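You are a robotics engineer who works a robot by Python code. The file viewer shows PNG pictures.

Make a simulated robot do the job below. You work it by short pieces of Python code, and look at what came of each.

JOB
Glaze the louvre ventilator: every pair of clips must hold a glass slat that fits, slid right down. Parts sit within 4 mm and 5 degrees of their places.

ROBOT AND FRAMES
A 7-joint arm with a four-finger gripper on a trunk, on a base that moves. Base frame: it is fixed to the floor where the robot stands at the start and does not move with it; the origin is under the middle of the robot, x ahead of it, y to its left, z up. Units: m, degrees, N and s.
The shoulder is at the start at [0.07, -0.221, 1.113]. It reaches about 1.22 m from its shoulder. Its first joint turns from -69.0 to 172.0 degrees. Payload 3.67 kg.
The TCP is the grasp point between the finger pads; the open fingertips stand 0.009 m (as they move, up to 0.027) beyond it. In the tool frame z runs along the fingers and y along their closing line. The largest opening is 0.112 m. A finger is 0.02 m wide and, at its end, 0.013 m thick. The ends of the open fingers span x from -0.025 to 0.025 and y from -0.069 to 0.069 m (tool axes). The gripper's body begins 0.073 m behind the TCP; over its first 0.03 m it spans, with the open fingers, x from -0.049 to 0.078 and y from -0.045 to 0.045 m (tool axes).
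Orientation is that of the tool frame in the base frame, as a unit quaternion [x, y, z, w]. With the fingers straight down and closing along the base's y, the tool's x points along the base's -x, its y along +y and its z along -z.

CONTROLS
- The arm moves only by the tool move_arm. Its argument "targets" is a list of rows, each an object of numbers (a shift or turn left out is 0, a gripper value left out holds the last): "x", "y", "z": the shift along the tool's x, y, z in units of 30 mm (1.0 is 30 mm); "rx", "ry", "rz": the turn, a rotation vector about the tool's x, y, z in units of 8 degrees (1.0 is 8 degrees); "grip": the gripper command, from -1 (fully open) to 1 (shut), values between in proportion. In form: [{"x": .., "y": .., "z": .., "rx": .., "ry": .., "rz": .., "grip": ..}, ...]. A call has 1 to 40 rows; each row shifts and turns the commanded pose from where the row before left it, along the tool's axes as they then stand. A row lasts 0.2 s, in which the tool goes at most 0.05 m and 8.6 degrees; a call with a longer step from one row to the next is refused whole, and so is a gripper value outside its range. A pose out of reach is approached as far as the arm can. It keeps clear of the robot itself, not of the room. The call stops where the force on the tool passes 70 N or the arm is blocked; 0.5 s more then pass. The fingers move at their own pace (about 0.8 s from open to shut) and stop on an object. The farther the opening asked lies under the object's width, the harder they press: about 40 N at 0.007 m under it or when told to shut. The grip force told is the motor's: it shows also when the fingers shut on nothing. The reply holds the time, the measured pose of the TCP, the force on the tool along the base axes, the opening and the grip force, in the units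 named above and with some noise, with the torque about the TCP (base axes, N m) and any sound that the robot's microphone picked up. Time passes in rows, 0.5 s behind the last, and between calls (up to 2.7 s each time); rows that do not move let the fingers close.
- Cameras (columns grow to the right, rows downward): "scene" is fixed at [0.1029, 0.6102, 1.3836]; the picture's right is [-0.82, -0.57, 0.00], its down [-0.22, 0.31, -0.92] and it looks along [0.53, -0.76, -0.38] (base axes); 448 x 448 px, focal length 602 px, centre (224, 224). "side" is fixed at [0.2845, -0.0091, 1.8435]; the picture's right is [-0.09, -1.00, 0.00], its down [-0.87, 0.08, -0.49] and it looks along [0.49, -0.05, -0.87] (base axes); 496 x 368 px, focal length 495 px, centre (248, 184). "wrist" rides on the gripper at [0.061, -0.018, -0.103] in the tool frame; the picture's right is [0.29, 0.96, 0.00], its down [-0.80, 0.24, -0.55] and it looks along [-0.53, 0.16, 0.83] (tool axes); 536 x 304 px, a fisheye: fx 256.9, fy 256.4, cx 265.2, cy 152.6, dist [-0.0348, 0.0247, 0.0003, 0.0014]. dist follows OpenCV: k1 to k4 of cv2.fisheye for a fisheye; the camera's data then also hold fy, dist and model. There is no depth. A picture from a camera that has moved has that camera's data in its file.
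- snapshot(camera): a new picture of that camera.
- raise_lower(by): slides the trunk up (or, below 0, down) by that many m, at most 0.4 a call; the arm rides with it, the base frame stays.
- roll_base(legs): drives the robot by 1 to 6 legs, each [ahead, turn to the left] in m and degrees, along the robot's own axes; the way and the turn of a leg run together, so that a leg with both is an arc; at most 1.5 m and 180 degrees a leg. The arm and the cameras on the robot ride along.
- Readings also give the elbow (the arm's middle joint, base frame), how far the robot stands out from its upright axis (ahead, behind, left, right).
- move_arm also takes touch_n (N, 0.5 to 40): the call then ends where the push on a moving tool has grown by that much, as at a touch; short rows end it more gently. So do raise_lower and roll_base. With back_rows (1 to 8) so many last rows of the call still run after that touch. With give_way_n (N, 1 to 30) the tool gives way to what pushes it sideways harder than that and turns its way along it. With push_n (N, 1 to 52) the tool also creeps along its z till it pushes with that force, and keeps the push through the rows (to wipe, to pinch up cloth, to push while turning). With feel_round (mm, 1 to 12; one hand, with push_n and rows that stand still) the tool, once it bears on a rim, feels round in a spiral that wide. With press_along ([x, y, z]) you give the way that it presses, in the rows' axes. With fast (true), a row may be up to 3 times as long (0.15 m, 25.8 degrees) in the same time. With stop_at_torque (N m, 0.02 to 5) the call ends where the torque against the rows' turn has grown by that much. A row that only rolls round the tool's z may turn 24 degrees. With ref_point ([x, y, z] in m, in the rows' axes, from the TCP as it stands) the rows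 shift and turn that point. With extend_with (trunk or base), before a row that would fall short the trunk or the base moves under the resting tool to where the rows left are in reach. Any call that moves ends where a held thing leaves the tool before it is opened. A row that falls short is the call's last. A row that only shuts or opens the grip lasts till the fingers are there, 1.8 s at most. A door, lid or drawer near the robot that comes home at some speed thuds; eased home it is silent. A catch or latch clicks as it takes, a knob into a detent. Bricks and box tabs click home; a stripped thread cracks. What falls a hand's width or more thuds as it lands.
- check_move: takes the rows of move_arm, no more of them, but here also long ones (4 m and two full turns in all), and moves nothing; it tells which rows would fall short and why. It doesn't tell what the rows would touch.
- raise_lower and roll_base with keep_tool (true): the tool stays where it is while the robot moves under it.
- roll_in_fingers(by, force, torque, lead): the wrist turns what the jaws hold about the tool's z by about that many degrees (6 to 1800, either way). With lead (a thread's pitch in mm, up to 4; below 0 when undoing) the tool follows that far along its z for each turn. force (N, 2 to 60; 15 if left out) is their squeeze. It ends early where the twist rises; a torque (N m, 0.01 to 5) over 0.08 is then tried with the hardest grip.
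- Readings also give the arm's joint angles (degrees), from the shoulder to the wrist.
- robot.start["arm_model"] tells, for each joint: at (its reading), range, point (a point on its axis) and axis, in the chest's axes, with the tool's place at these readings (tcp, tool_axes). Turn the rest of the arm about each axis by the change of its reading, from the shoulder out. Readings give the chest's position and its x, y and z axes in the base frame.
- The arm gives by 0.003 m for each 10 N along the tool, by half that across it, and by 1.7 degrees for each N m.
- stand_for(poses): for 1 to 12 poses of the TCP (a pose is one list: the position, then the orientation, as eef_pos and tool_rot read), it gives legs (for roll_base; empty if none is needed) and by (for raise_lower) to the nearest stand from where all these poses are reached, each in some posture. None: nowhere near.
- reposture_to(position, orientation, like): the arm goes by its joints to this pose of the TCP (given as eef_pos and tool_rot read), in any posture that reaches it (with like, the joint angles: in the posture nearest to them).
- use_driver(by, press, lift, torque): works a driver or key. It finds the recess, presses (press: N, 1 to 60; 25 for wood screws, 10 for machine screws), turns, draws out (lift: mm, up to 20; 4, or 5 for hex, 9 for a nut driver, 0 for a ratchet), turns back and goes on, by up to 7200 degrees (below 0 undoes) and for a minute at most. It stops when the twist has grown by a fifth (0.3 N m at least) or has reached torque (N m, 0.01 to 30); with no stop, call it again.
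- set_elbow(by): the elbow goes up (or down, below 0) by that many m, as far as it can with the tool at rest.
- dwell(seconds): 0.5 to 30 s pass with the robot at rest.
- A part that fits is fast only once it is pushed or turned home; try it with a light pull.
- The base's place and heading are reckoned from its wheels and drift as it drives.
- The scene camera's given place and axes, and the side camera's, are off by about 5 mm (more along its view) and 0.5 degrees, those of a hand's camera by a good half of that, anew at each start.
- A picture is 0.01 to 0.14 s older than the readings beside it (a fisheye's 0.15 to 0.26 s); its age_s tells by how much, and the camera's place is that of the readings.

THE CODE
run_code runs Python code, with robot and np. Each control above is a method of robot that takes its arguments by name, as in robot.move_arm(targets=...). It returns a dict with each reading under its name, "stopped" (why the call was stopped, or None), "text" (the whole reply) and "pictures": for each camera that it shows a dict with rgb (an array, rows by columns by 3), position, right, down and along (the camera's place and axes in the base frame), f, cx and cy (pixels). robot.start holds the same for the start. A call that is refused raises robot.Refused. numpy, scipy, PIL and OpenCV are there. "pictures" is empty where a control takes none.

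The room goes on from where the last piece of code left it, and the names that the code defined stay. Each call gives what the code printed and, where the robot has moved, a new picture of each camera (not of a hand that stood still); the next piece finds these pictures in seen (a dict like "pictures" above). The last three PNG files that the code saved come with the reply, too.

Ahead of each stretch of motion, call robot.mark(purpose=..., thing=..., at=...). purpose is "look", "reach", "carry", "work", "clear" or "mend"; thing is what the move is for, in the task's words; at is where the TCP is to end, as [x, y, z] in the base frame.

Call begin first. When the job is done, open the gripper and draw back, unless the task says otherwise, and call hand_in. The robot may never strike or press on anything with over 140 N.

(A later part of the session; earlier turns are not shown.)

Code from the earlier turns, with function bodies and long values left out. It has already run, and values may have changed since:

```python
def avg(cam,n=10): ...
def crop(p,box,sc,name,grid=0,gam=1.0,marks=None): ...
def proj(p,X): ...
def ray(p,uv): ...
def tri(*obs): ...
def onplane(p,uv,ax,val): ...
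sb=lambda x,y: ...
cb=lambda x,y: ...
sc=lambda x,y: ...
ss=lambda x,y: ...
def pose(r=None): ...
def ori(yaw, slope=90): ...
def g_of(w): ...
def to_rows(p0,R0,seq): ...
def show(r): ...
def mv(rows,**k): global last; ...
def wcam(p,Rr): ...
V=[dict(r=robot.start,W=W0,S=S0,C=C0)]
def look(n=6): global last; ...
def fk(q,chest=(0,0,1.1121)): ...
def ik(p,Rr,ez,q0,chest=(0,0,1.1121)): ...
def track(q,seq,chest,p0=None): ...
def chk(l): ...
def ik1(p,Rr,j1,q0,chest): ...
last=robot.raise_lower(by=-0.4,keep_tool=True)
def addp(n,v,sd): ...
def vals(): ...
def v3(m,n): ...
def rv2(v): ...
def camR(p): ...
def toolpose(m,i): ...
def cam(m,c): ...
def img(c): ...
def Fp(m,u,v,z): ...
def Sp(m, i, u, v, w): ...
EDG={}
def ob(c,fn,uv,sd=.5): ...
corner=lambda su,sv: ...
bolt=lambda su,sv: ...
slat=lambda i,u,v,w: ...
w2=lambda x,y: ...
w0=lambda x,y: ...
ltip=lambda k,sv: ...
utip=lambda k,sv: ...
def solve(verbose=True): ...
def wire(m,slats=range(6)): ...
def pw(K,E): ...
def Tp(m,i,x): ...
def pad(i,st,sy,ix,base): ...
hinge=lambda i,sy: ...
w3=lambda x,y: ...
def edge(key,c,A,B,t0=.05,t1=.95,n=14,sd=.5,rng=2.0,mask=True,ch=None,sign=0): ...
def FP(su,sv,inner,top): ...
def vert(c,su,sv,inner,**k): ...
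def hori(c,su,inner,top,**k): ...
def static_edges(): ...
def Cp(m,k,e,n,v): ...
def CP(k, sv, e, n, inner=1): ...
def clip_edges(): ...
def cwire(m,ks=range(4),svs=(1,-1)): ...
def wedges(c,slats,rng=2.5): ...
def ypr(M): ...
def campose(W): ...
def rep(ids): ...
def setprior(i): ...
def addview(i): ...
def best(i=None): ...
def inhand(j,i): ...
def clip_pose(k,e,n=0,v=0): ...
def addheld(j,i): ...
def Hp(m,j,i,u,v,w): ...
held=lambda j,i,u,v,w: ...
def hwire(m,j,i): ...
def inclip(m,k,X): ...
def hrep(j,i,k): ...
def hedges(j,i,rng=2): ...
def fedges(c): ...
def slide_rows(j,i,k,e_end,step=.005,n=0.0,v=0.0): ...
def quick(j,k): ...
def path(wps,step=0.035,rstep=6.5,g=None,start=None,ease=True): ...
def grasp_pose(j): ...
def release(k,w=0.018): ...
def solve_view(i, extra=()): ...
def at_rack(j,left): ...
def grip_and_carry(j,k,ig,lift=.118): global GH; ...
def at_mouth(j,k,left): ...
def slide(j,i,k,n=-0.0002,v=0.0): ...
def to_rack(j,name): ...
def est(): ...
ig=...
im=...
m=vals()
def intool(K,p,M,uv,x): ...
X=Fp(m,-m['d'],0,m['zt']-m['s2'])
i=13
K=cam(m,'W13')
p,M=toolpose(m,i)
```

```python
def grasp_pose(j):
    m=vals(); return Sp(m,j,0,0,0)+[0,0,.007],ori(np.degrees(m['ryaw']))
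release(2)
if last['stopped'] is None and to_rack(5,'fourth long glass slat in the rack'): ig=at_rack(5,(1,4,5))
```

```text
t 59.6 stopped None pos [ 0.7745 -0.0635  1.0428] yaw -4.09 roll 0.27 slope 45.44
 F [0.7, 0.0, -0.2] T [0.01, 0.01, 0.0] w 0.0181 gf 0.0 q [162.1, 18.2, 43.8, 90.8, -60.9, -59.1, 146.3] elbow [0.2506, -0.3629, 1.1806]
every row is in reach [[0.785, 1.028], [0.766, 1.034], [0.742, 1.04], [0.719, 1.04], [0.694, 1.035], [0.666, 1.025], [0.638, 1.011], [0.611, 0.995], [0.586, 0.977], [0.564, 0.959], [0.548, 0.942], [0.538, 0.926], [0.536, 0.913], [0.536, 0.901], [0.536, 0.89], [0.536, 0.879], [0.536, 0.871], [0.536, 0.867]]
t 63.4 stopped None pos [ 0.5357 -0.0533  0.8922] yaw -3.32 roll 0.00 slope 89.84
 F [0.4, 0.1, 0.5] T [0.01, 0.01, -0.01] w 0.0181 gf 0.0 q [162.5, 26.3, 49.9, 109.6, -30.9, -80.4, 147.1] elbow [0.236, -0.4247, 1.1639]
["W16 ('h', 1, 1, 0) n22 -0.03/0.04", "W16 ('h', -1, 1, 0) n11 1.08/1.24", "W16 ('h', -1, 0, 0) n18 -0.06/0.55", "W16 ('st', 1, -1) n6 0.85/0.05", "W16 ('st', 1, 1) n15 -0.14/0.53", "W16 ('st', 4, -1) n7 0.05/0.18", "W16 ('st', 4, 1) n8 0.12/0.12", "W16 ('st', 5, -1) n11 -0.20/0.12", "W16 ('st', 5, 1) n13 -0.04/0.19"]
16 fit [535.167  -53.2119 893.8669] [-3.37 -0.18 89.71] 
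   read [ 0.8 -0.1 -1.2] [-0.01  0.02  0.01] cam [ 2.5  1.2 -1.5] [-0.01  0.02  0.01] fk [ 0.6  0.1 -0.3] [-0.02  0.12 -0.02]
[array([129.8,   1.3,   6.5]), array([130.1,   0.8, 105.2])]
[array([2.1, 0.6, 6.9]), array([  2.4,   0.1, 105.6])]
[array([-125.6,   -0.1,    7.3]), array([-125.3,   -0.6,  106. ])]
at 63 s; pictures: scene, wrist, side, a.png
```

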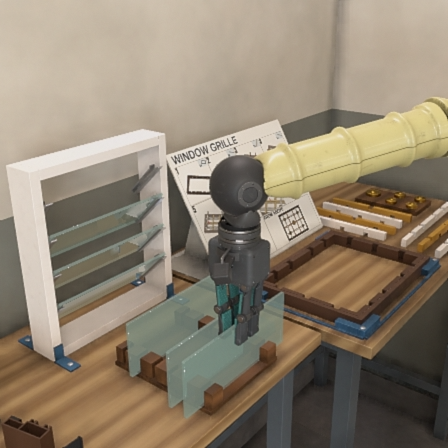

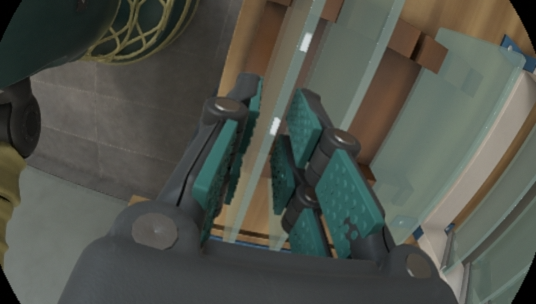

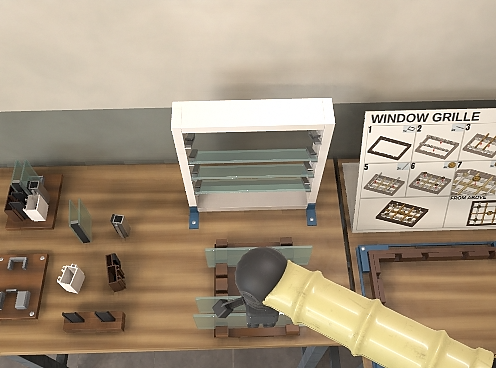

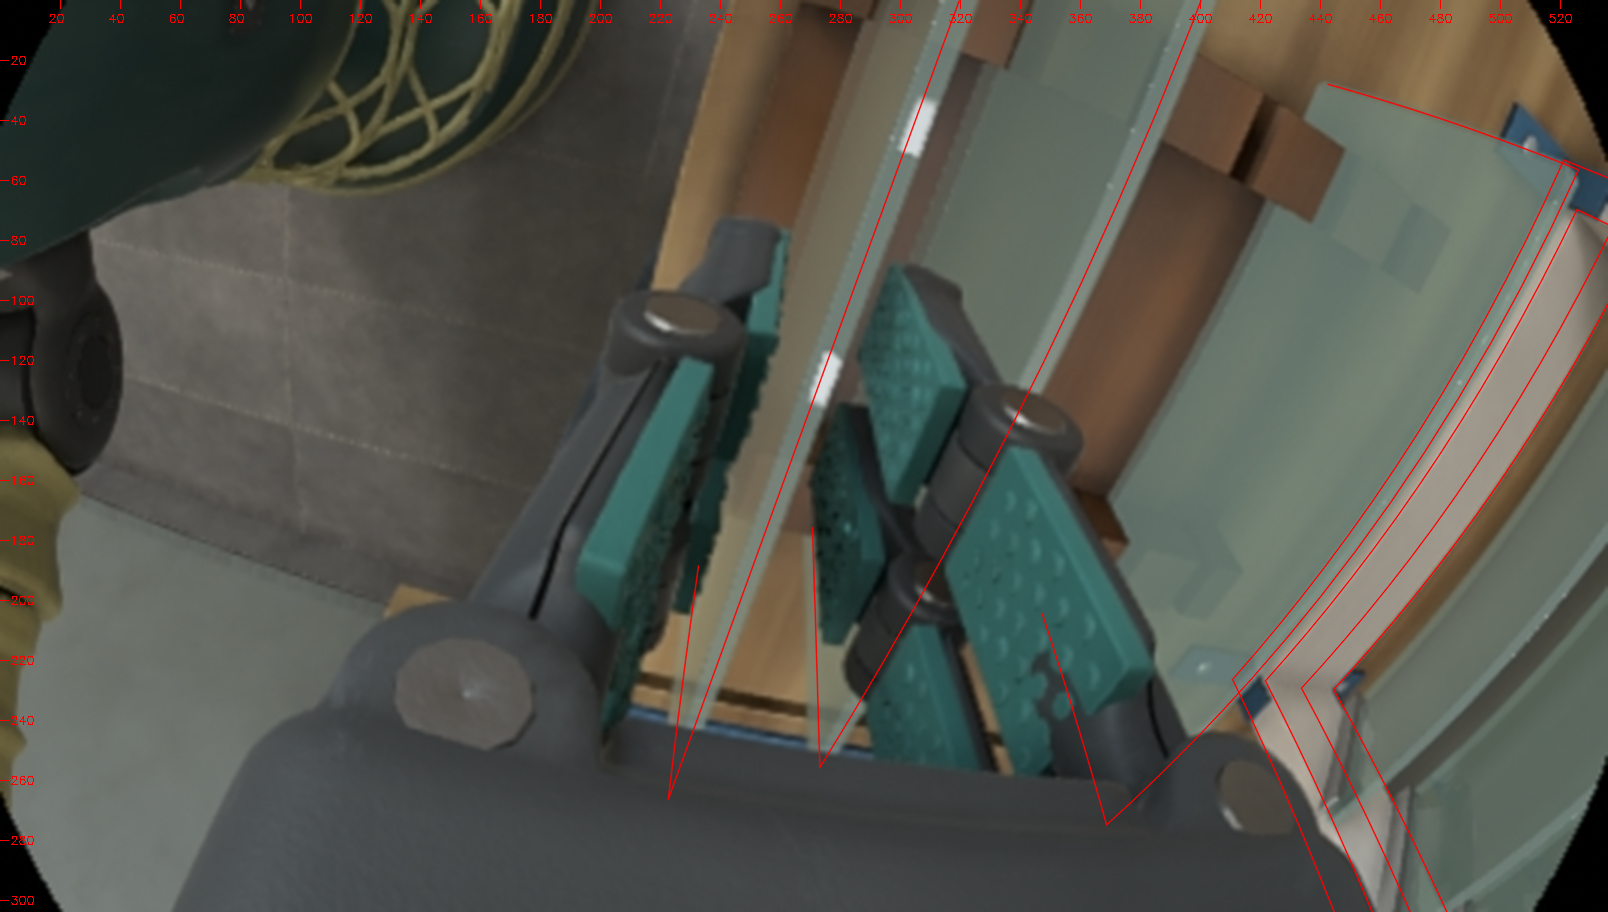

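```python
if grip_and_carry(5,3,ig): im=at_mouth(5,3,(1,4))
```

```text
every row is in reach [[0.536, 0.792], [0.537, 0.802], [0.537, 0.819], [0.537, 0.845], [0.537, 0.877], [0.537, 0.904], [0.539, 0.922], [0.546, 0.941], [0.559, 0.959], [0.576, 0.976], [0.597, 0.993], [0.623, 1.009], [0.652, 1.024], [0.684, 1.039], [0.72, 1.053], [0.757, 1.066], [0.787, 1.074], [0.801, 1.078]]
t 64.0 stopped None pos [ 0.5357 -0.0536  0.8922] yaw -3.40 roll -0.08 slope 89.92
 F [0.2, -0.8, 0.0] T [-0.02, 0.06, -0.07] w 0.0054 gf 38.8 q [162.5, 26.4, 49.9, 109.6, -30.9, -80.4, 147.2] elbow [0.236, -0.4247, 1.1639]
t 68.2 stopped None pos [ 0.7282 -0.0619  1.1521] yaw -3.91 roll -0.15 slope 45.43
 F [-1.1, -0.1, -2.7] T [-0.02, 0.1, -0.02] w 0.0054 gf 39.2 q [161.3, 21.1, 56.0, 82.9, -62.9, -74.0, 142.7] elbow [0.2466, -0.382, 1.1757]
lead e,n,v: [array([-58. ,   0.8, 127.3]), array([-58.2,   0.7,  -0.4]), array([ -58.5,    0.6, -128.1])]
trail e,n,v: [array([-156.7,    1.1,  127.5]), array([-157. ,    1. ,   -0.2]), array([-157.2,    0.9, -127.9])]
["W17 ('h', 1, 1, 0) n15 -0.14/0.10", "W17 ('h', -1, 1, 0) n4 0.02/0.13", "W17 ('h', -1, 0, 0) n14 -0.26/0.22", "W17 ('st', 1, -1) n14 -0.12/0.24", "W17 ('st', 1, 1) n14 0.11/0.21", "W17 ('st', 4, -1) none", "W17 ('st', 4, 1) n3 0.12/0.07", "W17 ('h', 1, 1, 1) none", "W17 ('h', -1, 1, 1) n11 -0.11/0.38", "W17 ('h', -1, 0, 1) n9 -0.31/0.81", 'S17 hl n5 -0.17/0.50', 'S17 hr n4 0.37/0.11', 'S17 hb n12 -0.42/0.38', 'C17 hl n5 0.37/0.17', 'C17 ht n6 0.16/0.09', 'C17 hb n9 -0.18/0.41', 'W17 ht n2 -1.03/0.88', 'W17 hb n6 0.81/0.08']
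17 fit [ 726.1813  -61.5297 1151.8934] [-4.01 -0.14 45.66] 
   read [ 1.6 -0.4  0.5] [ 0.03 -0.03 -0.19] cam [ 1.8 -0.6 -0. ] [ 0.03 -0.03 -0.19] fk [1.  0.3 1. ] [ 0.18 -0.02 -0.38]
lead e,n,v: [array([-58.2,  -1.4, 127.8]), array([-58.7,  -1.3,   0.2]), array([ -59.1,   -1.2, -127.5])]
trail e,n,v: [array([-156.9,   -0.5,  128.2]), array([-157.4,   -0.3,    0.5]), array([-157.9,   -0.2, -127.2])]
at 68 s; pictures: scene, wrist, side, a.png, b.png, c.png
```

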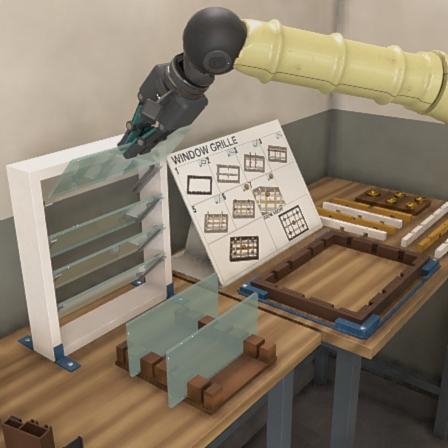

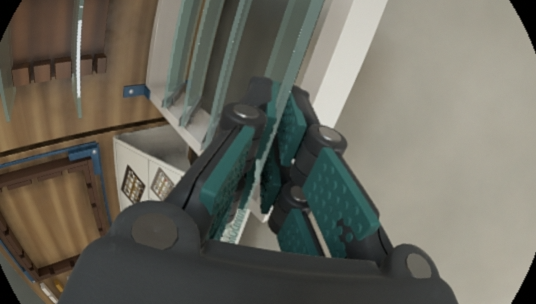

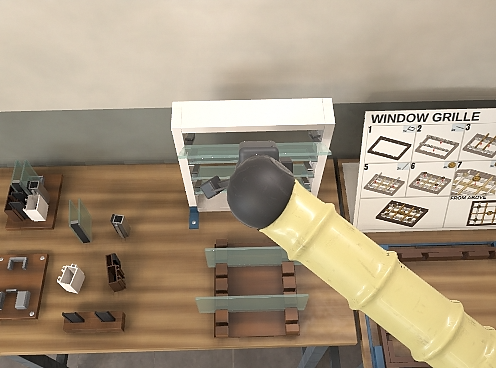

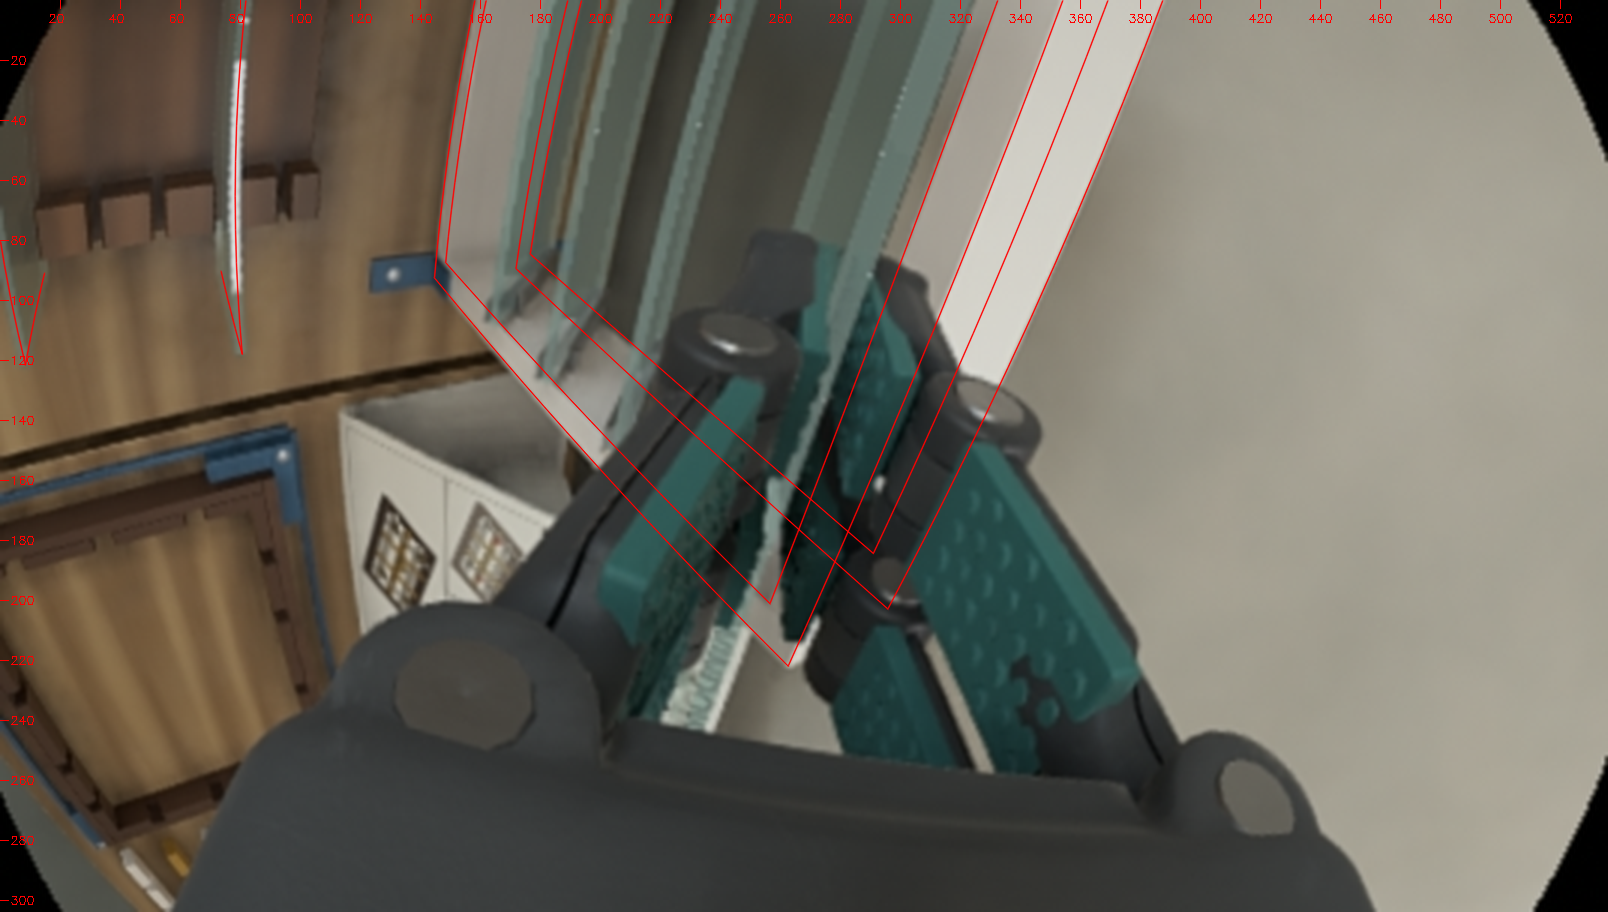

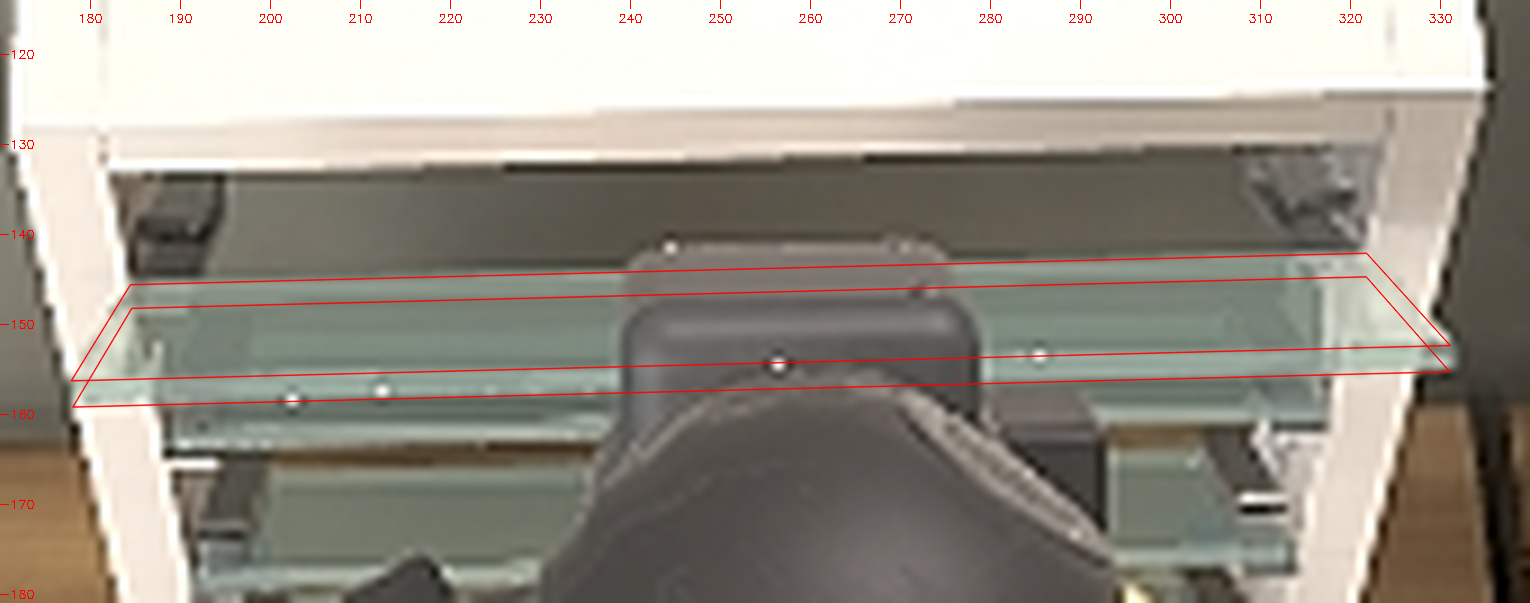

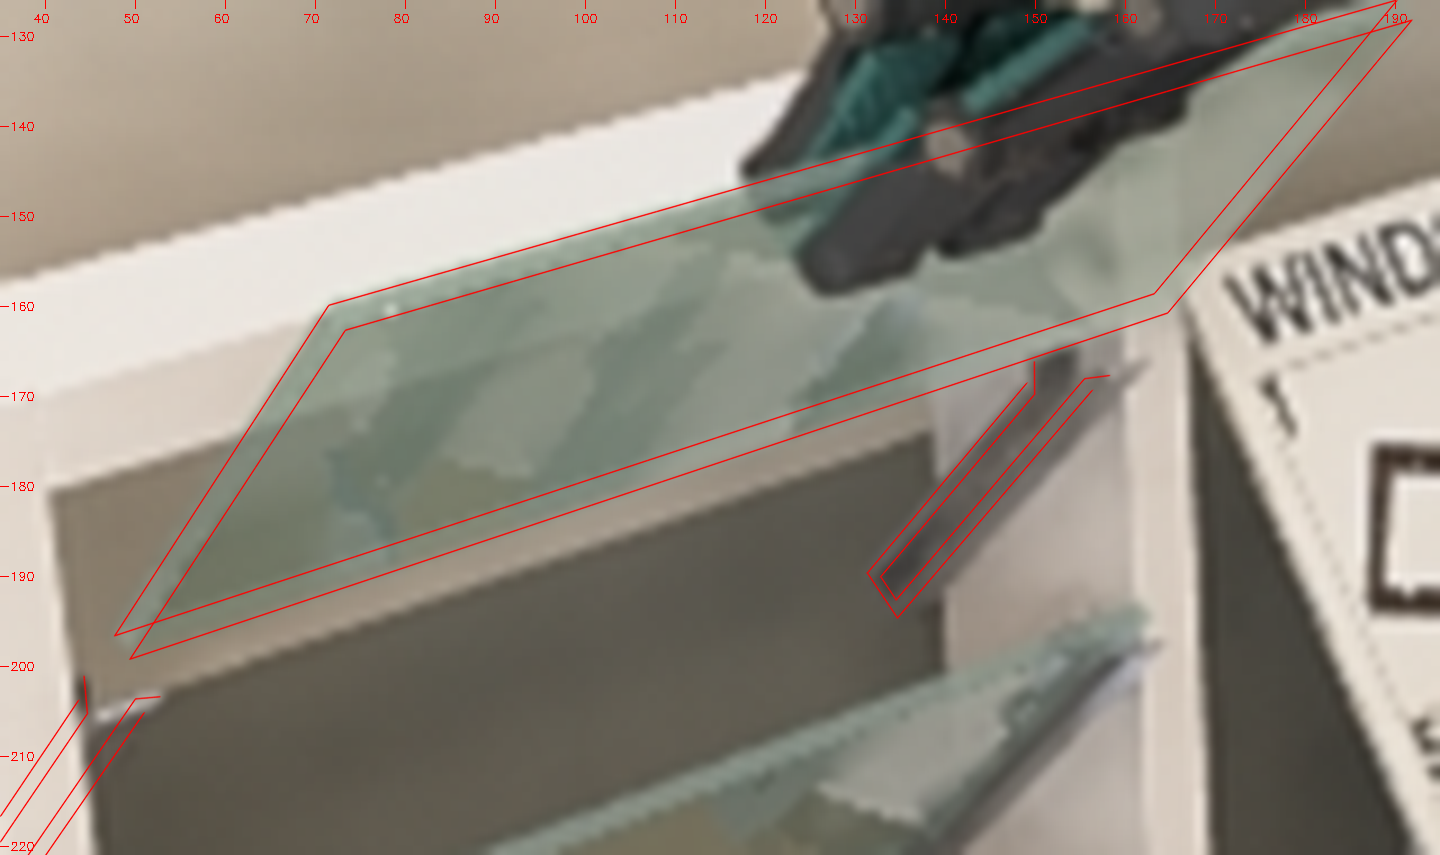

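```python
c='W17'
for key in ('ht',('h',-1,0,1),('h',1,1,0),('h',-1,1,1)): EDG.pop((c,key),None)
ob(c,bolt(-1,-1),(393/3,274/3),.5); ob(c,corner(-1,-1),(789/3,667/3),.7)
solve_view(17,['G5']); hrep(5,17,3)
for it in range(2):
    o=[hori(c,1,0,1,n=24),hori(c,-1,0,1,n=24,t1=.45),vert(c,-1,-1,0,t0=.15,t1=.6)]+hedges(5,17); EDG.pop((c,'ht'),None); solve_view(17,['G5'])
print(o); rep([17]); hrep(5,17,3)
```

```text
lead e,n,v: [array([-58.4,  -1.4, 128. ]), array([-58.8,  -1.3,   0.3]), array([ -59.2,   -1.1, -127.3])]
trail e,n,v: [array([-157.1,   -0.7,  128.4]), array([-157.6,   -0.5,    0.7]), array([-158. ,   -0.4, -127. ])]
["W17 ('h', 1, 0, 1) n11 -0.38/0.06", "W17 ('h', -1, 0, 1) n14 0.15/0.07", "W17 ('v', -1, -1, 0) n10 0.18/0.10", 'S17 hl n5 -0.05/0.45', 'S17 hr n4 0.53/0.11', 'S17 hb n12 -0.41/0.37', 'C17 hl n5 0.33/0.14', 'C17 ht n6 0.05/0.08', 'C17 hb n9 -0.22/0.41', 'W17 ht n5 -0.93/0.08', 'W17 hb n6 0.57/0.08']
17 fit [ 726.5653  -61.0492 1151.8453] [-3.99 -0.11 45.69] 
   read [ 1.2 -0.9  0.5] [ 0.01 -0.06 -0.22] cam [ 1.4 -1.1  0. ] [ 0.01 -0.06 -0.22] fk [ 0.6 -0.2  1.1] [ 0.16 -0.05 -0.41]
lead e,n,v: [array([-58.3,  -1.5, 128.2]), array([-58.5,  -1.3,   0.5]), array([ -58.7,   -1.2, -127.1])]
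trail e,n,v: [array([-157. ,   -0.6,  128.4]), array([-157.2,   -0.5,    0.7]), array([-157.4,   -0.3, -127. ])]
at 68 s; pictures: none, as the robot has not moved
```

```python
r=slide(5,17,3,n=-0.0008,v=0.0001)
crop(V[-1]['W'],(200,0,536,260),4,'a.png',10)
```

```text
t 72.9 stopped stopped in row 21: the force on the tool changed by as much as was asked; the commanded pose now lies on the row's line, as far along as the tool got pos [ 0.7968 -0.0664  1.083 ] yaw -3.81 roll -0.10 slope 45.32
 F [0.2, 0.4, -2.6] T [-0.06, 0.02, 0.07] w 0.0054 gf 39.1 q [155.9, 20.6, 53.1, 83.6, -66.6, -67.6, 144.1] elbow [0.2925, -0.3776, 1.1549]
  lead e,n,v [39.7  0.7  0. ] F tool [ 0.4 -1.7  2. ] T tool [ 0.02  0.01 -0.09]
[]
lead e,n,v: [array([ 39.9,   0.6, 127.6]), array([39.8,  0.9, -0. ]), array([  39.7,    1.2, -127.7])]
trail e,n,v: [array([-58.8,   0.7, 127.8]), array([-58.9,   1. ,   0.1]), array([ -59.1,    1.3, -127.6])]
at 73 s; pictures: scene, wrist, side, b.png, c.png, a.png
```

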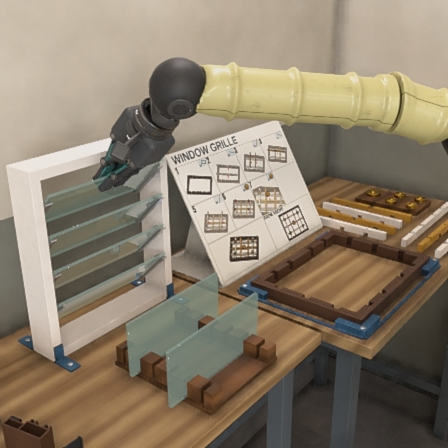

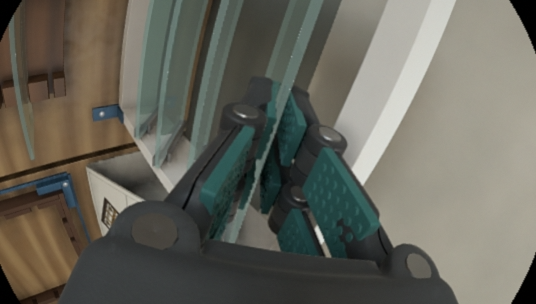

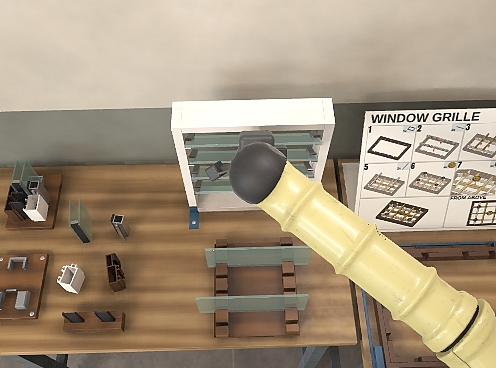

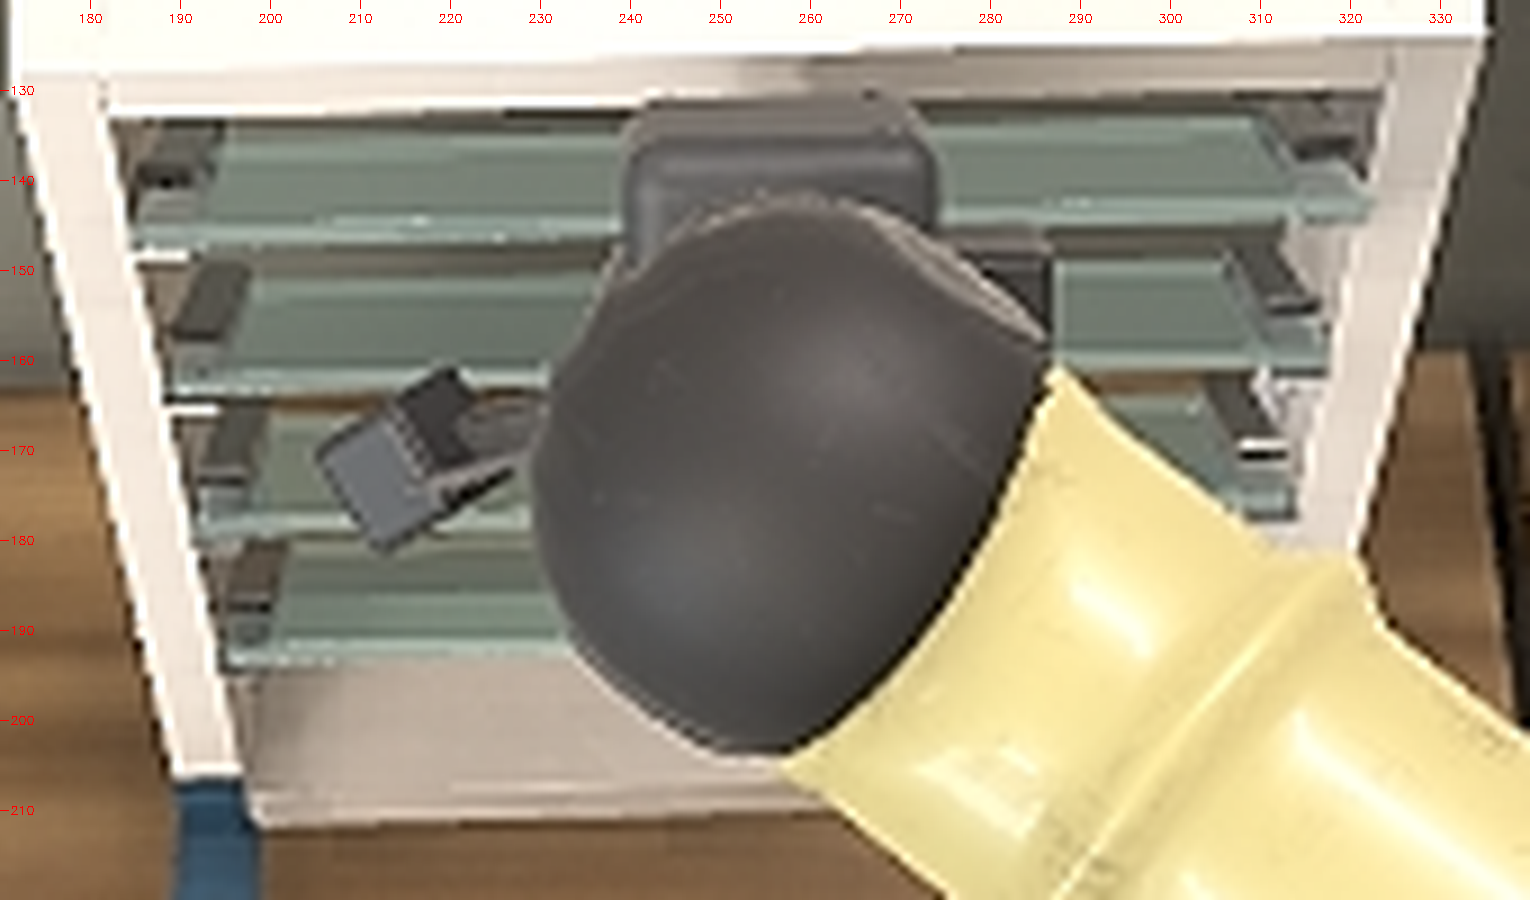

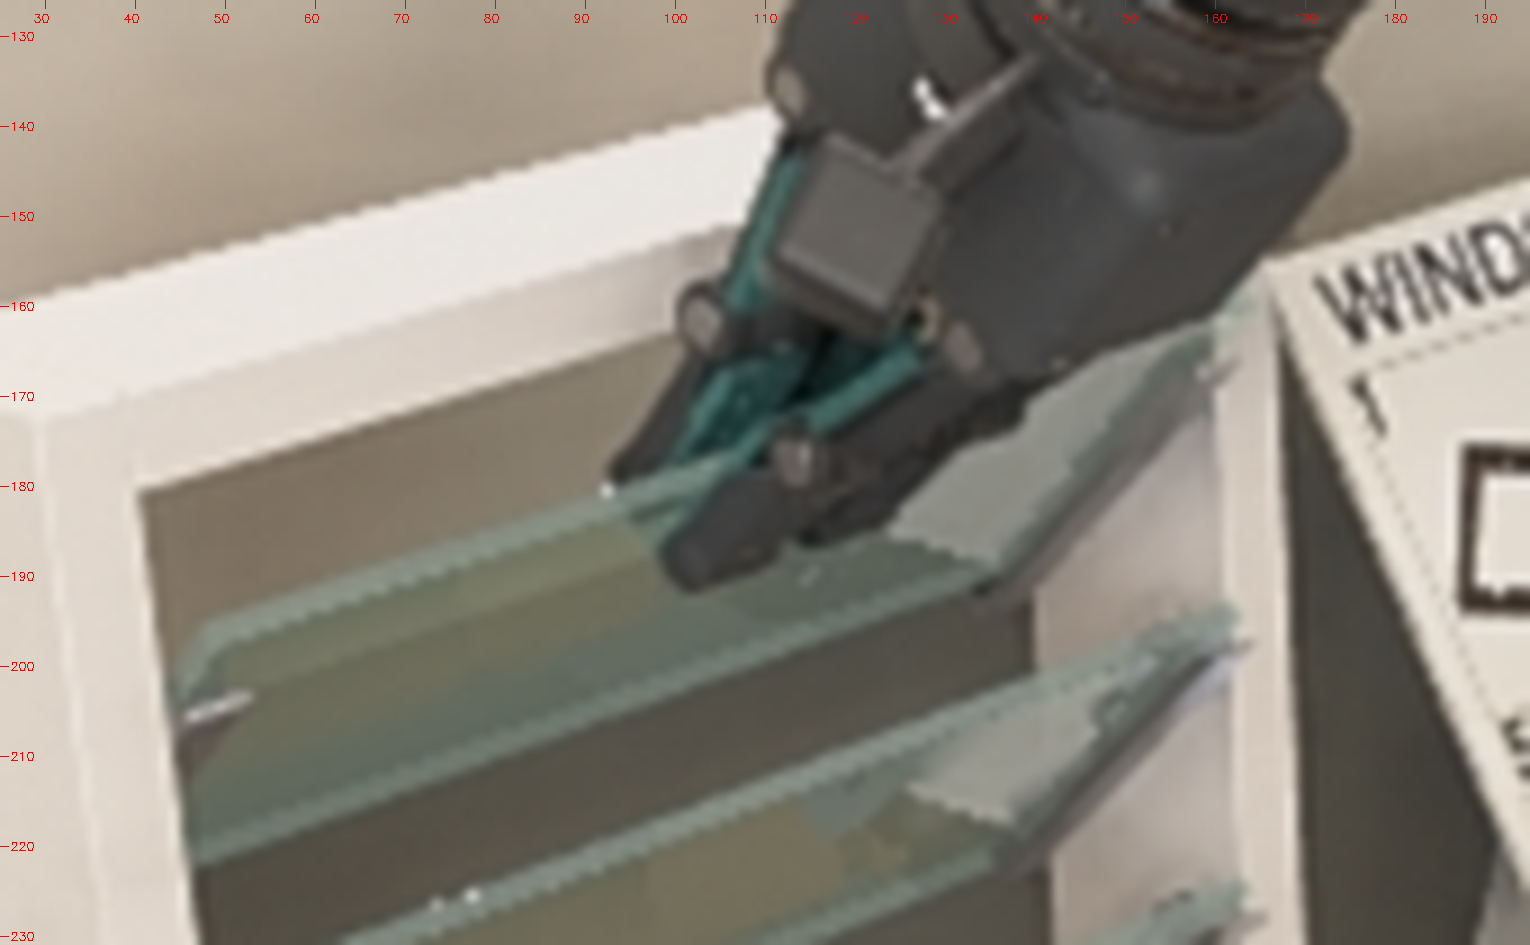

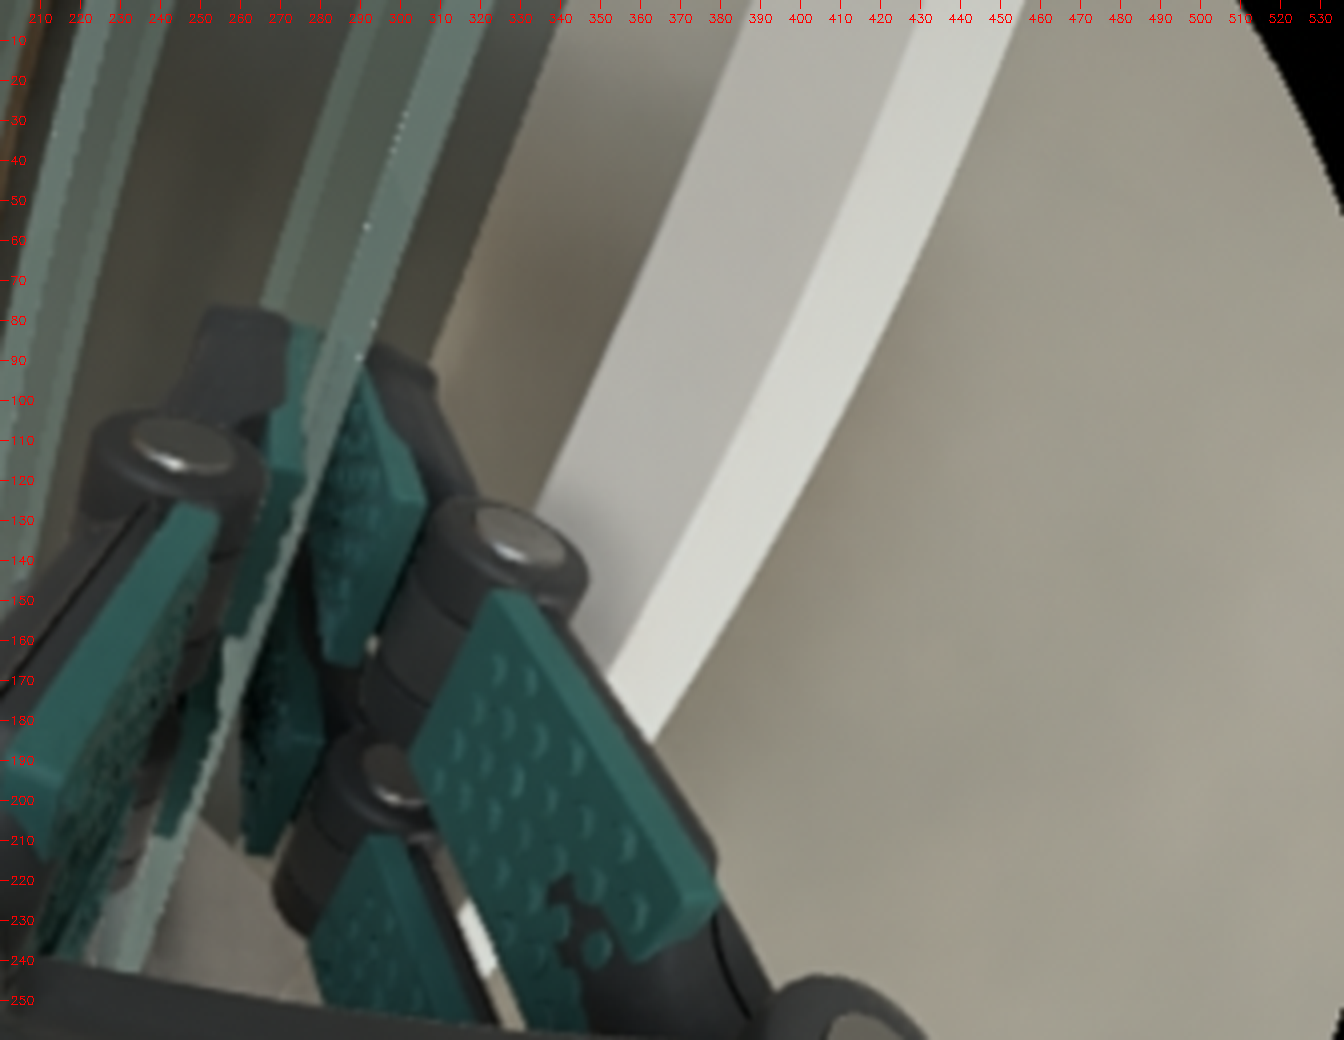

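```python
i=len(V)-1; c='W%d'%i; H=lambda u,v,w:held(5,i,u,v,w)
for it in range(3):
    o=[hori(c,1,0,1,n=24,rng=3.5),hori(c,-1,0,1,n=24,rng=3.5),hori(c,-1,1,1,n=24,rng=3.5),hori(c,-1,0,0,n=24),vert(c,-1,-1,0,t0=.15,t1=.55)]+[edge(('st',1,u),c,slat(1,u,1,0),slat(1,u,-1,0),sd=.8) for u in(-1,1)]
    o+=[edge('ht','C%d'%i,H(1,1,0),H(1,-1,0),.04,.28,6,rng=1.2),edge('hb','C%d'%i,H(-1,1,1),H(-1,-1,1),.22,.9,10,rng=1.5),edge('ht','S%d'%i,H(-1,1,0),H(-1,-1,0),.08,.35,6,rng=1.5),edge('ht2','S%d'%i,H(-1,1,0),H(-1,-1,0),.78,.92,4,rng=1.5)]
    solve_view(i)
print(o); rep([i]); hrep(5,i,3); m=vals(); p,M=toolpose(m,i)
print('rail corner in tool',M.T@(Fp(m,-m['d'],0,m['zt']-m['s2'])-p)*1e3)
# slip in the fingers? compare slat edges in the wrist picture before and after
for ii in (17,i):
    print(edge('x','W%d'%ii,held(5,ii,-1,1,1),held(5,ii,-1,-1,1),.27,.45,6)); EDG.pop(('W%d'%ii,'x'),None)
crop(V[i]['C'],(30,150,175,230),10,'a.png',10,marks=pw(cam(m,'C0'),hwire(m,5,i)+cwire(m,[3],(-1,))))
crop(V[i]['C'],(120,150,175,230),14,'b.png',10)
print(last['text'])
```

```text
["W18 ('h', 1, 0, 1) n11 -0.11/0.04", "W18 ('h', -1, 0, 1) n5 1.05/0.12", "W18 ('h', -1, 1, 1) n8 -0.08/0.45", "W18 ('h', -1, 0, 0) n14 -0.07/0.26", "W18 ('v', -1, -1, 0) n11 -0.05/0.11", "W18 ('st', 1, -1) n8 0.03/0.08", "W18 ('st', 1, 1) n9 0.14/0.18", 'C18 ht n6 -0.28/0.09', 'C18 hb n10 -0.06/0.07', 'S18 ht n6 0.07/0.22', 'S18 ht2 n4 0.37/0.11']
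18 fit [ 795.7384  -66.4768 1082.9217] [-3.94 -0.15 45.3 ] 
   read [1.  0.2 0.3] [ 0.02  0.01 -0.02] cam [ 2.  -0.1  0.2] [ 0.02  0.01 -0.02] fk [0.6 1.2 0.6] [ 0.15 -0.09  0.03]
lead e,n,v: [array([ 39.5,  -0.4, 127.3]), array([39.3, -0.1, -0.3]), array([  39.1,    0.2, -128. ])]
trail e,n,v: [array([-59.3,  -0.2, 127.5]), array([-59.4,   0.1,  -0.2]), array([ -59.6,    0.4, -127.9])]
rail corner in tool [ 2.3307 25.3005 -1.8398]
W17 x n6 0.57/0.08
W18 x n6 -0.32/0.06
time: 72.9
eef_pos: [0.7968, -0.0664, 1.083]
tool_rot: [0.675, 0.632, 0.259, 0.278]
ft_force: [0.2, 0.4, -2.6]
ft_torque: [-0.06, 0.02, 0.07]
grip_width: 0.0054
grasp_force: 39.1
joint angles: [155.9, 20.6, 53.1, 83.6, -66.6, -67.6, 144.1]
elbow: [0.2925, -0.3776, 1.1549]
joints allow a turn about the tool's z of: [30.0, -320.0]
trunk travel left (down, up): [-0.161, 0.679]
robot x, y, heading: [0.0005, 0.0008, 0.1]
stands out: [0.827, 0.28, 0.3, 0.475]
chest position: [0.0003, 0.0002, 0.7137]
chest axes: [[1.0, 0.0, -0.0006], [0.0, 1.0, 0.0004], [0.0006, -0.0004, 1.0]]
stopped in row 21: the force on the tool changed by as much as was asked; the commanded pose now lies on the row's line, as far along as the tool got
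at 73 s; pictures: a.png, b.png
```

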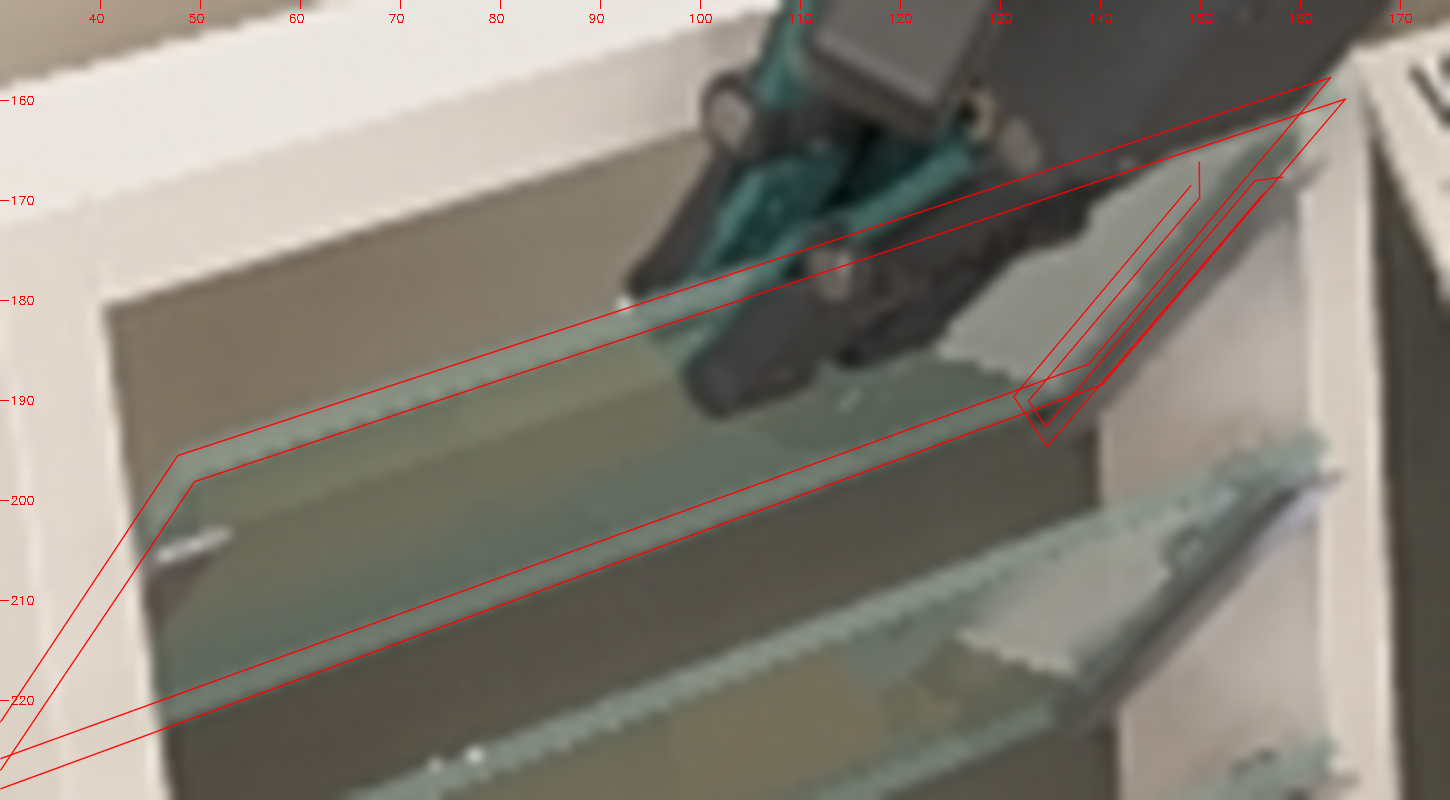

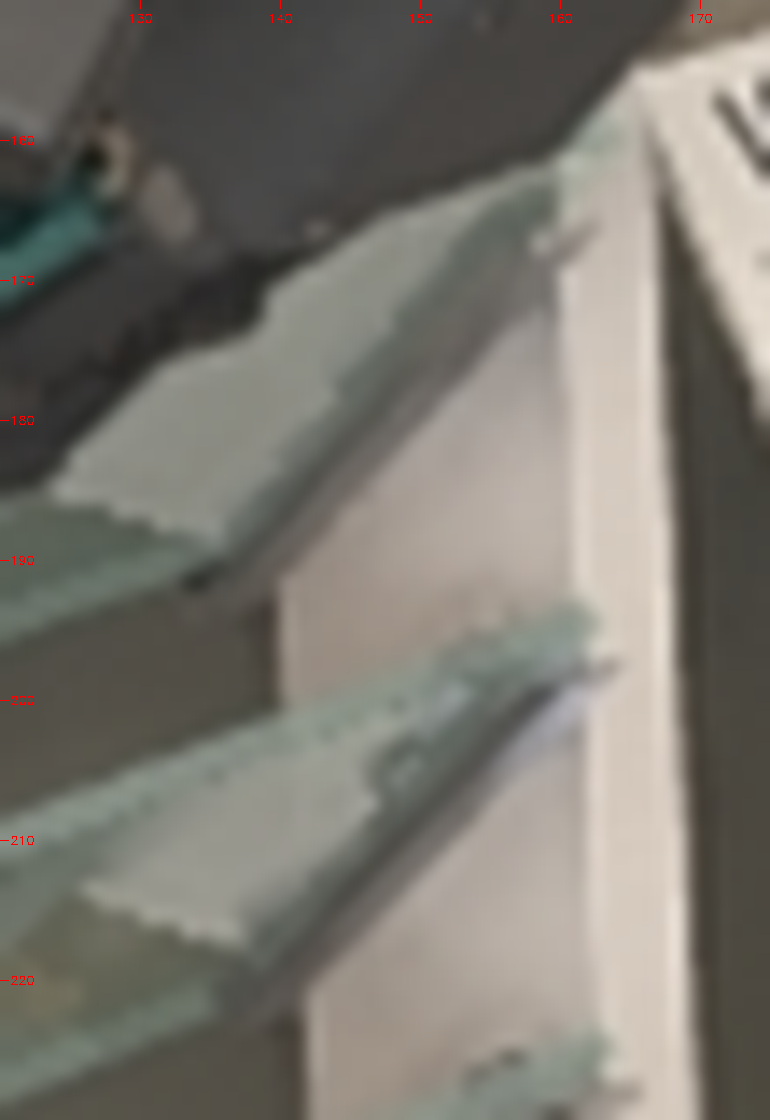

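```python
robot.mark(purpose='work',thing='glass slat right down in the top clips',at=clip_pose(3,0.050)[0].tolist())
mv(slide_rows(5,18,3,0.056,step=.0012,n=0.0002,v=0.0),touch_n=5); quick(5,3); print(last['text'])
v=look(); i=len(V)-1; addview(i); hrep(5,i,3); m=vals(); p,M=toolpose(m,i)
print('rail corner in tool',M.T@(Fp(m,-m['d'],0,m['zt']-m['s2'])-p)*1e3)
crop(v['C'],(30,150,175,230),10,'b.png',10)
crop(v['W'],(200,0,536,260),4,'a.png',10)
```

```text
t 76.3 stopped stopped in row 14: the force on the tool changed by as much as was asked; the commanded pose now lies on the row's line, as far along as the tool got pos [ 0.8042 -0.0653  1.075 ] yaw -3.78 roll -0.02 slope 45.25
 F [-1.0, -0.1, 0.6] T [0.04, 0.0, 0.08] w 0.0054 gf 38.9 q [155.4, 20.4, 52.5, 83.5, -66.7, -66.5, 144.2] elbow [0.2959, -0.3761, 1.1579]
  lead e,n,v [50.5  0.7  1.6] F tool [-0.2 -0.3 -1.1] T tool [ 0.    0.08 -0.03]
time: 76.3
eef_pos: [0.8042, -0.0653, 1.075]
tool_rot: [0.675, 0.632, 0.26, 0.278]
ft_force: [-1.0, -0.1, 0.6]
ft_torque: [0.04, 0.0, 0.08]
grip_width: 0.0054
grasp_force: 38.9
joint angles: [155.4, 20.4, 52.5, 83.5, -66.7, -66.5, 144.2]
elbow: [0.2959, -0.3761, 1.1579]
joints allow a turn about the tool's z of: [30.0, -320.0]
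trunk travel left (down, up): [-0.161, 0.679]
robot x, y, heading: [0.0005, 0.0008, 0.1]
stands out: [0.835, 0.28, 0.3, 0.473]
chest position: [0.0, 0.0003, 0.7137]
chest axes: [[1.0, 0.0001, -0.0001], [-0.0001, 1.0, 0.0003], [0.0001, -0.0003, 1.0]]
stopped in row 14: the force on the tool changed by as much as was asked; the commanded pose now lies on the row's line, as far along as the tool got
lead e,n,v: [array([ 50.5,   0.7, 129.1]), array([50.7,  0.9,  1.4]), array([  50.9,    1.1, -126.3])]
trail e,n,v: [array([-48.2,   0.6, 128.9]), array([-48. ,   0.8,   1.2]), array([ -47.8,    1. , -126.5])]
rail corner in tool [  0.9725  24.6103 -13.2092]
at 76 s; pictures: scene, wrist, side, b.png, a.png
```

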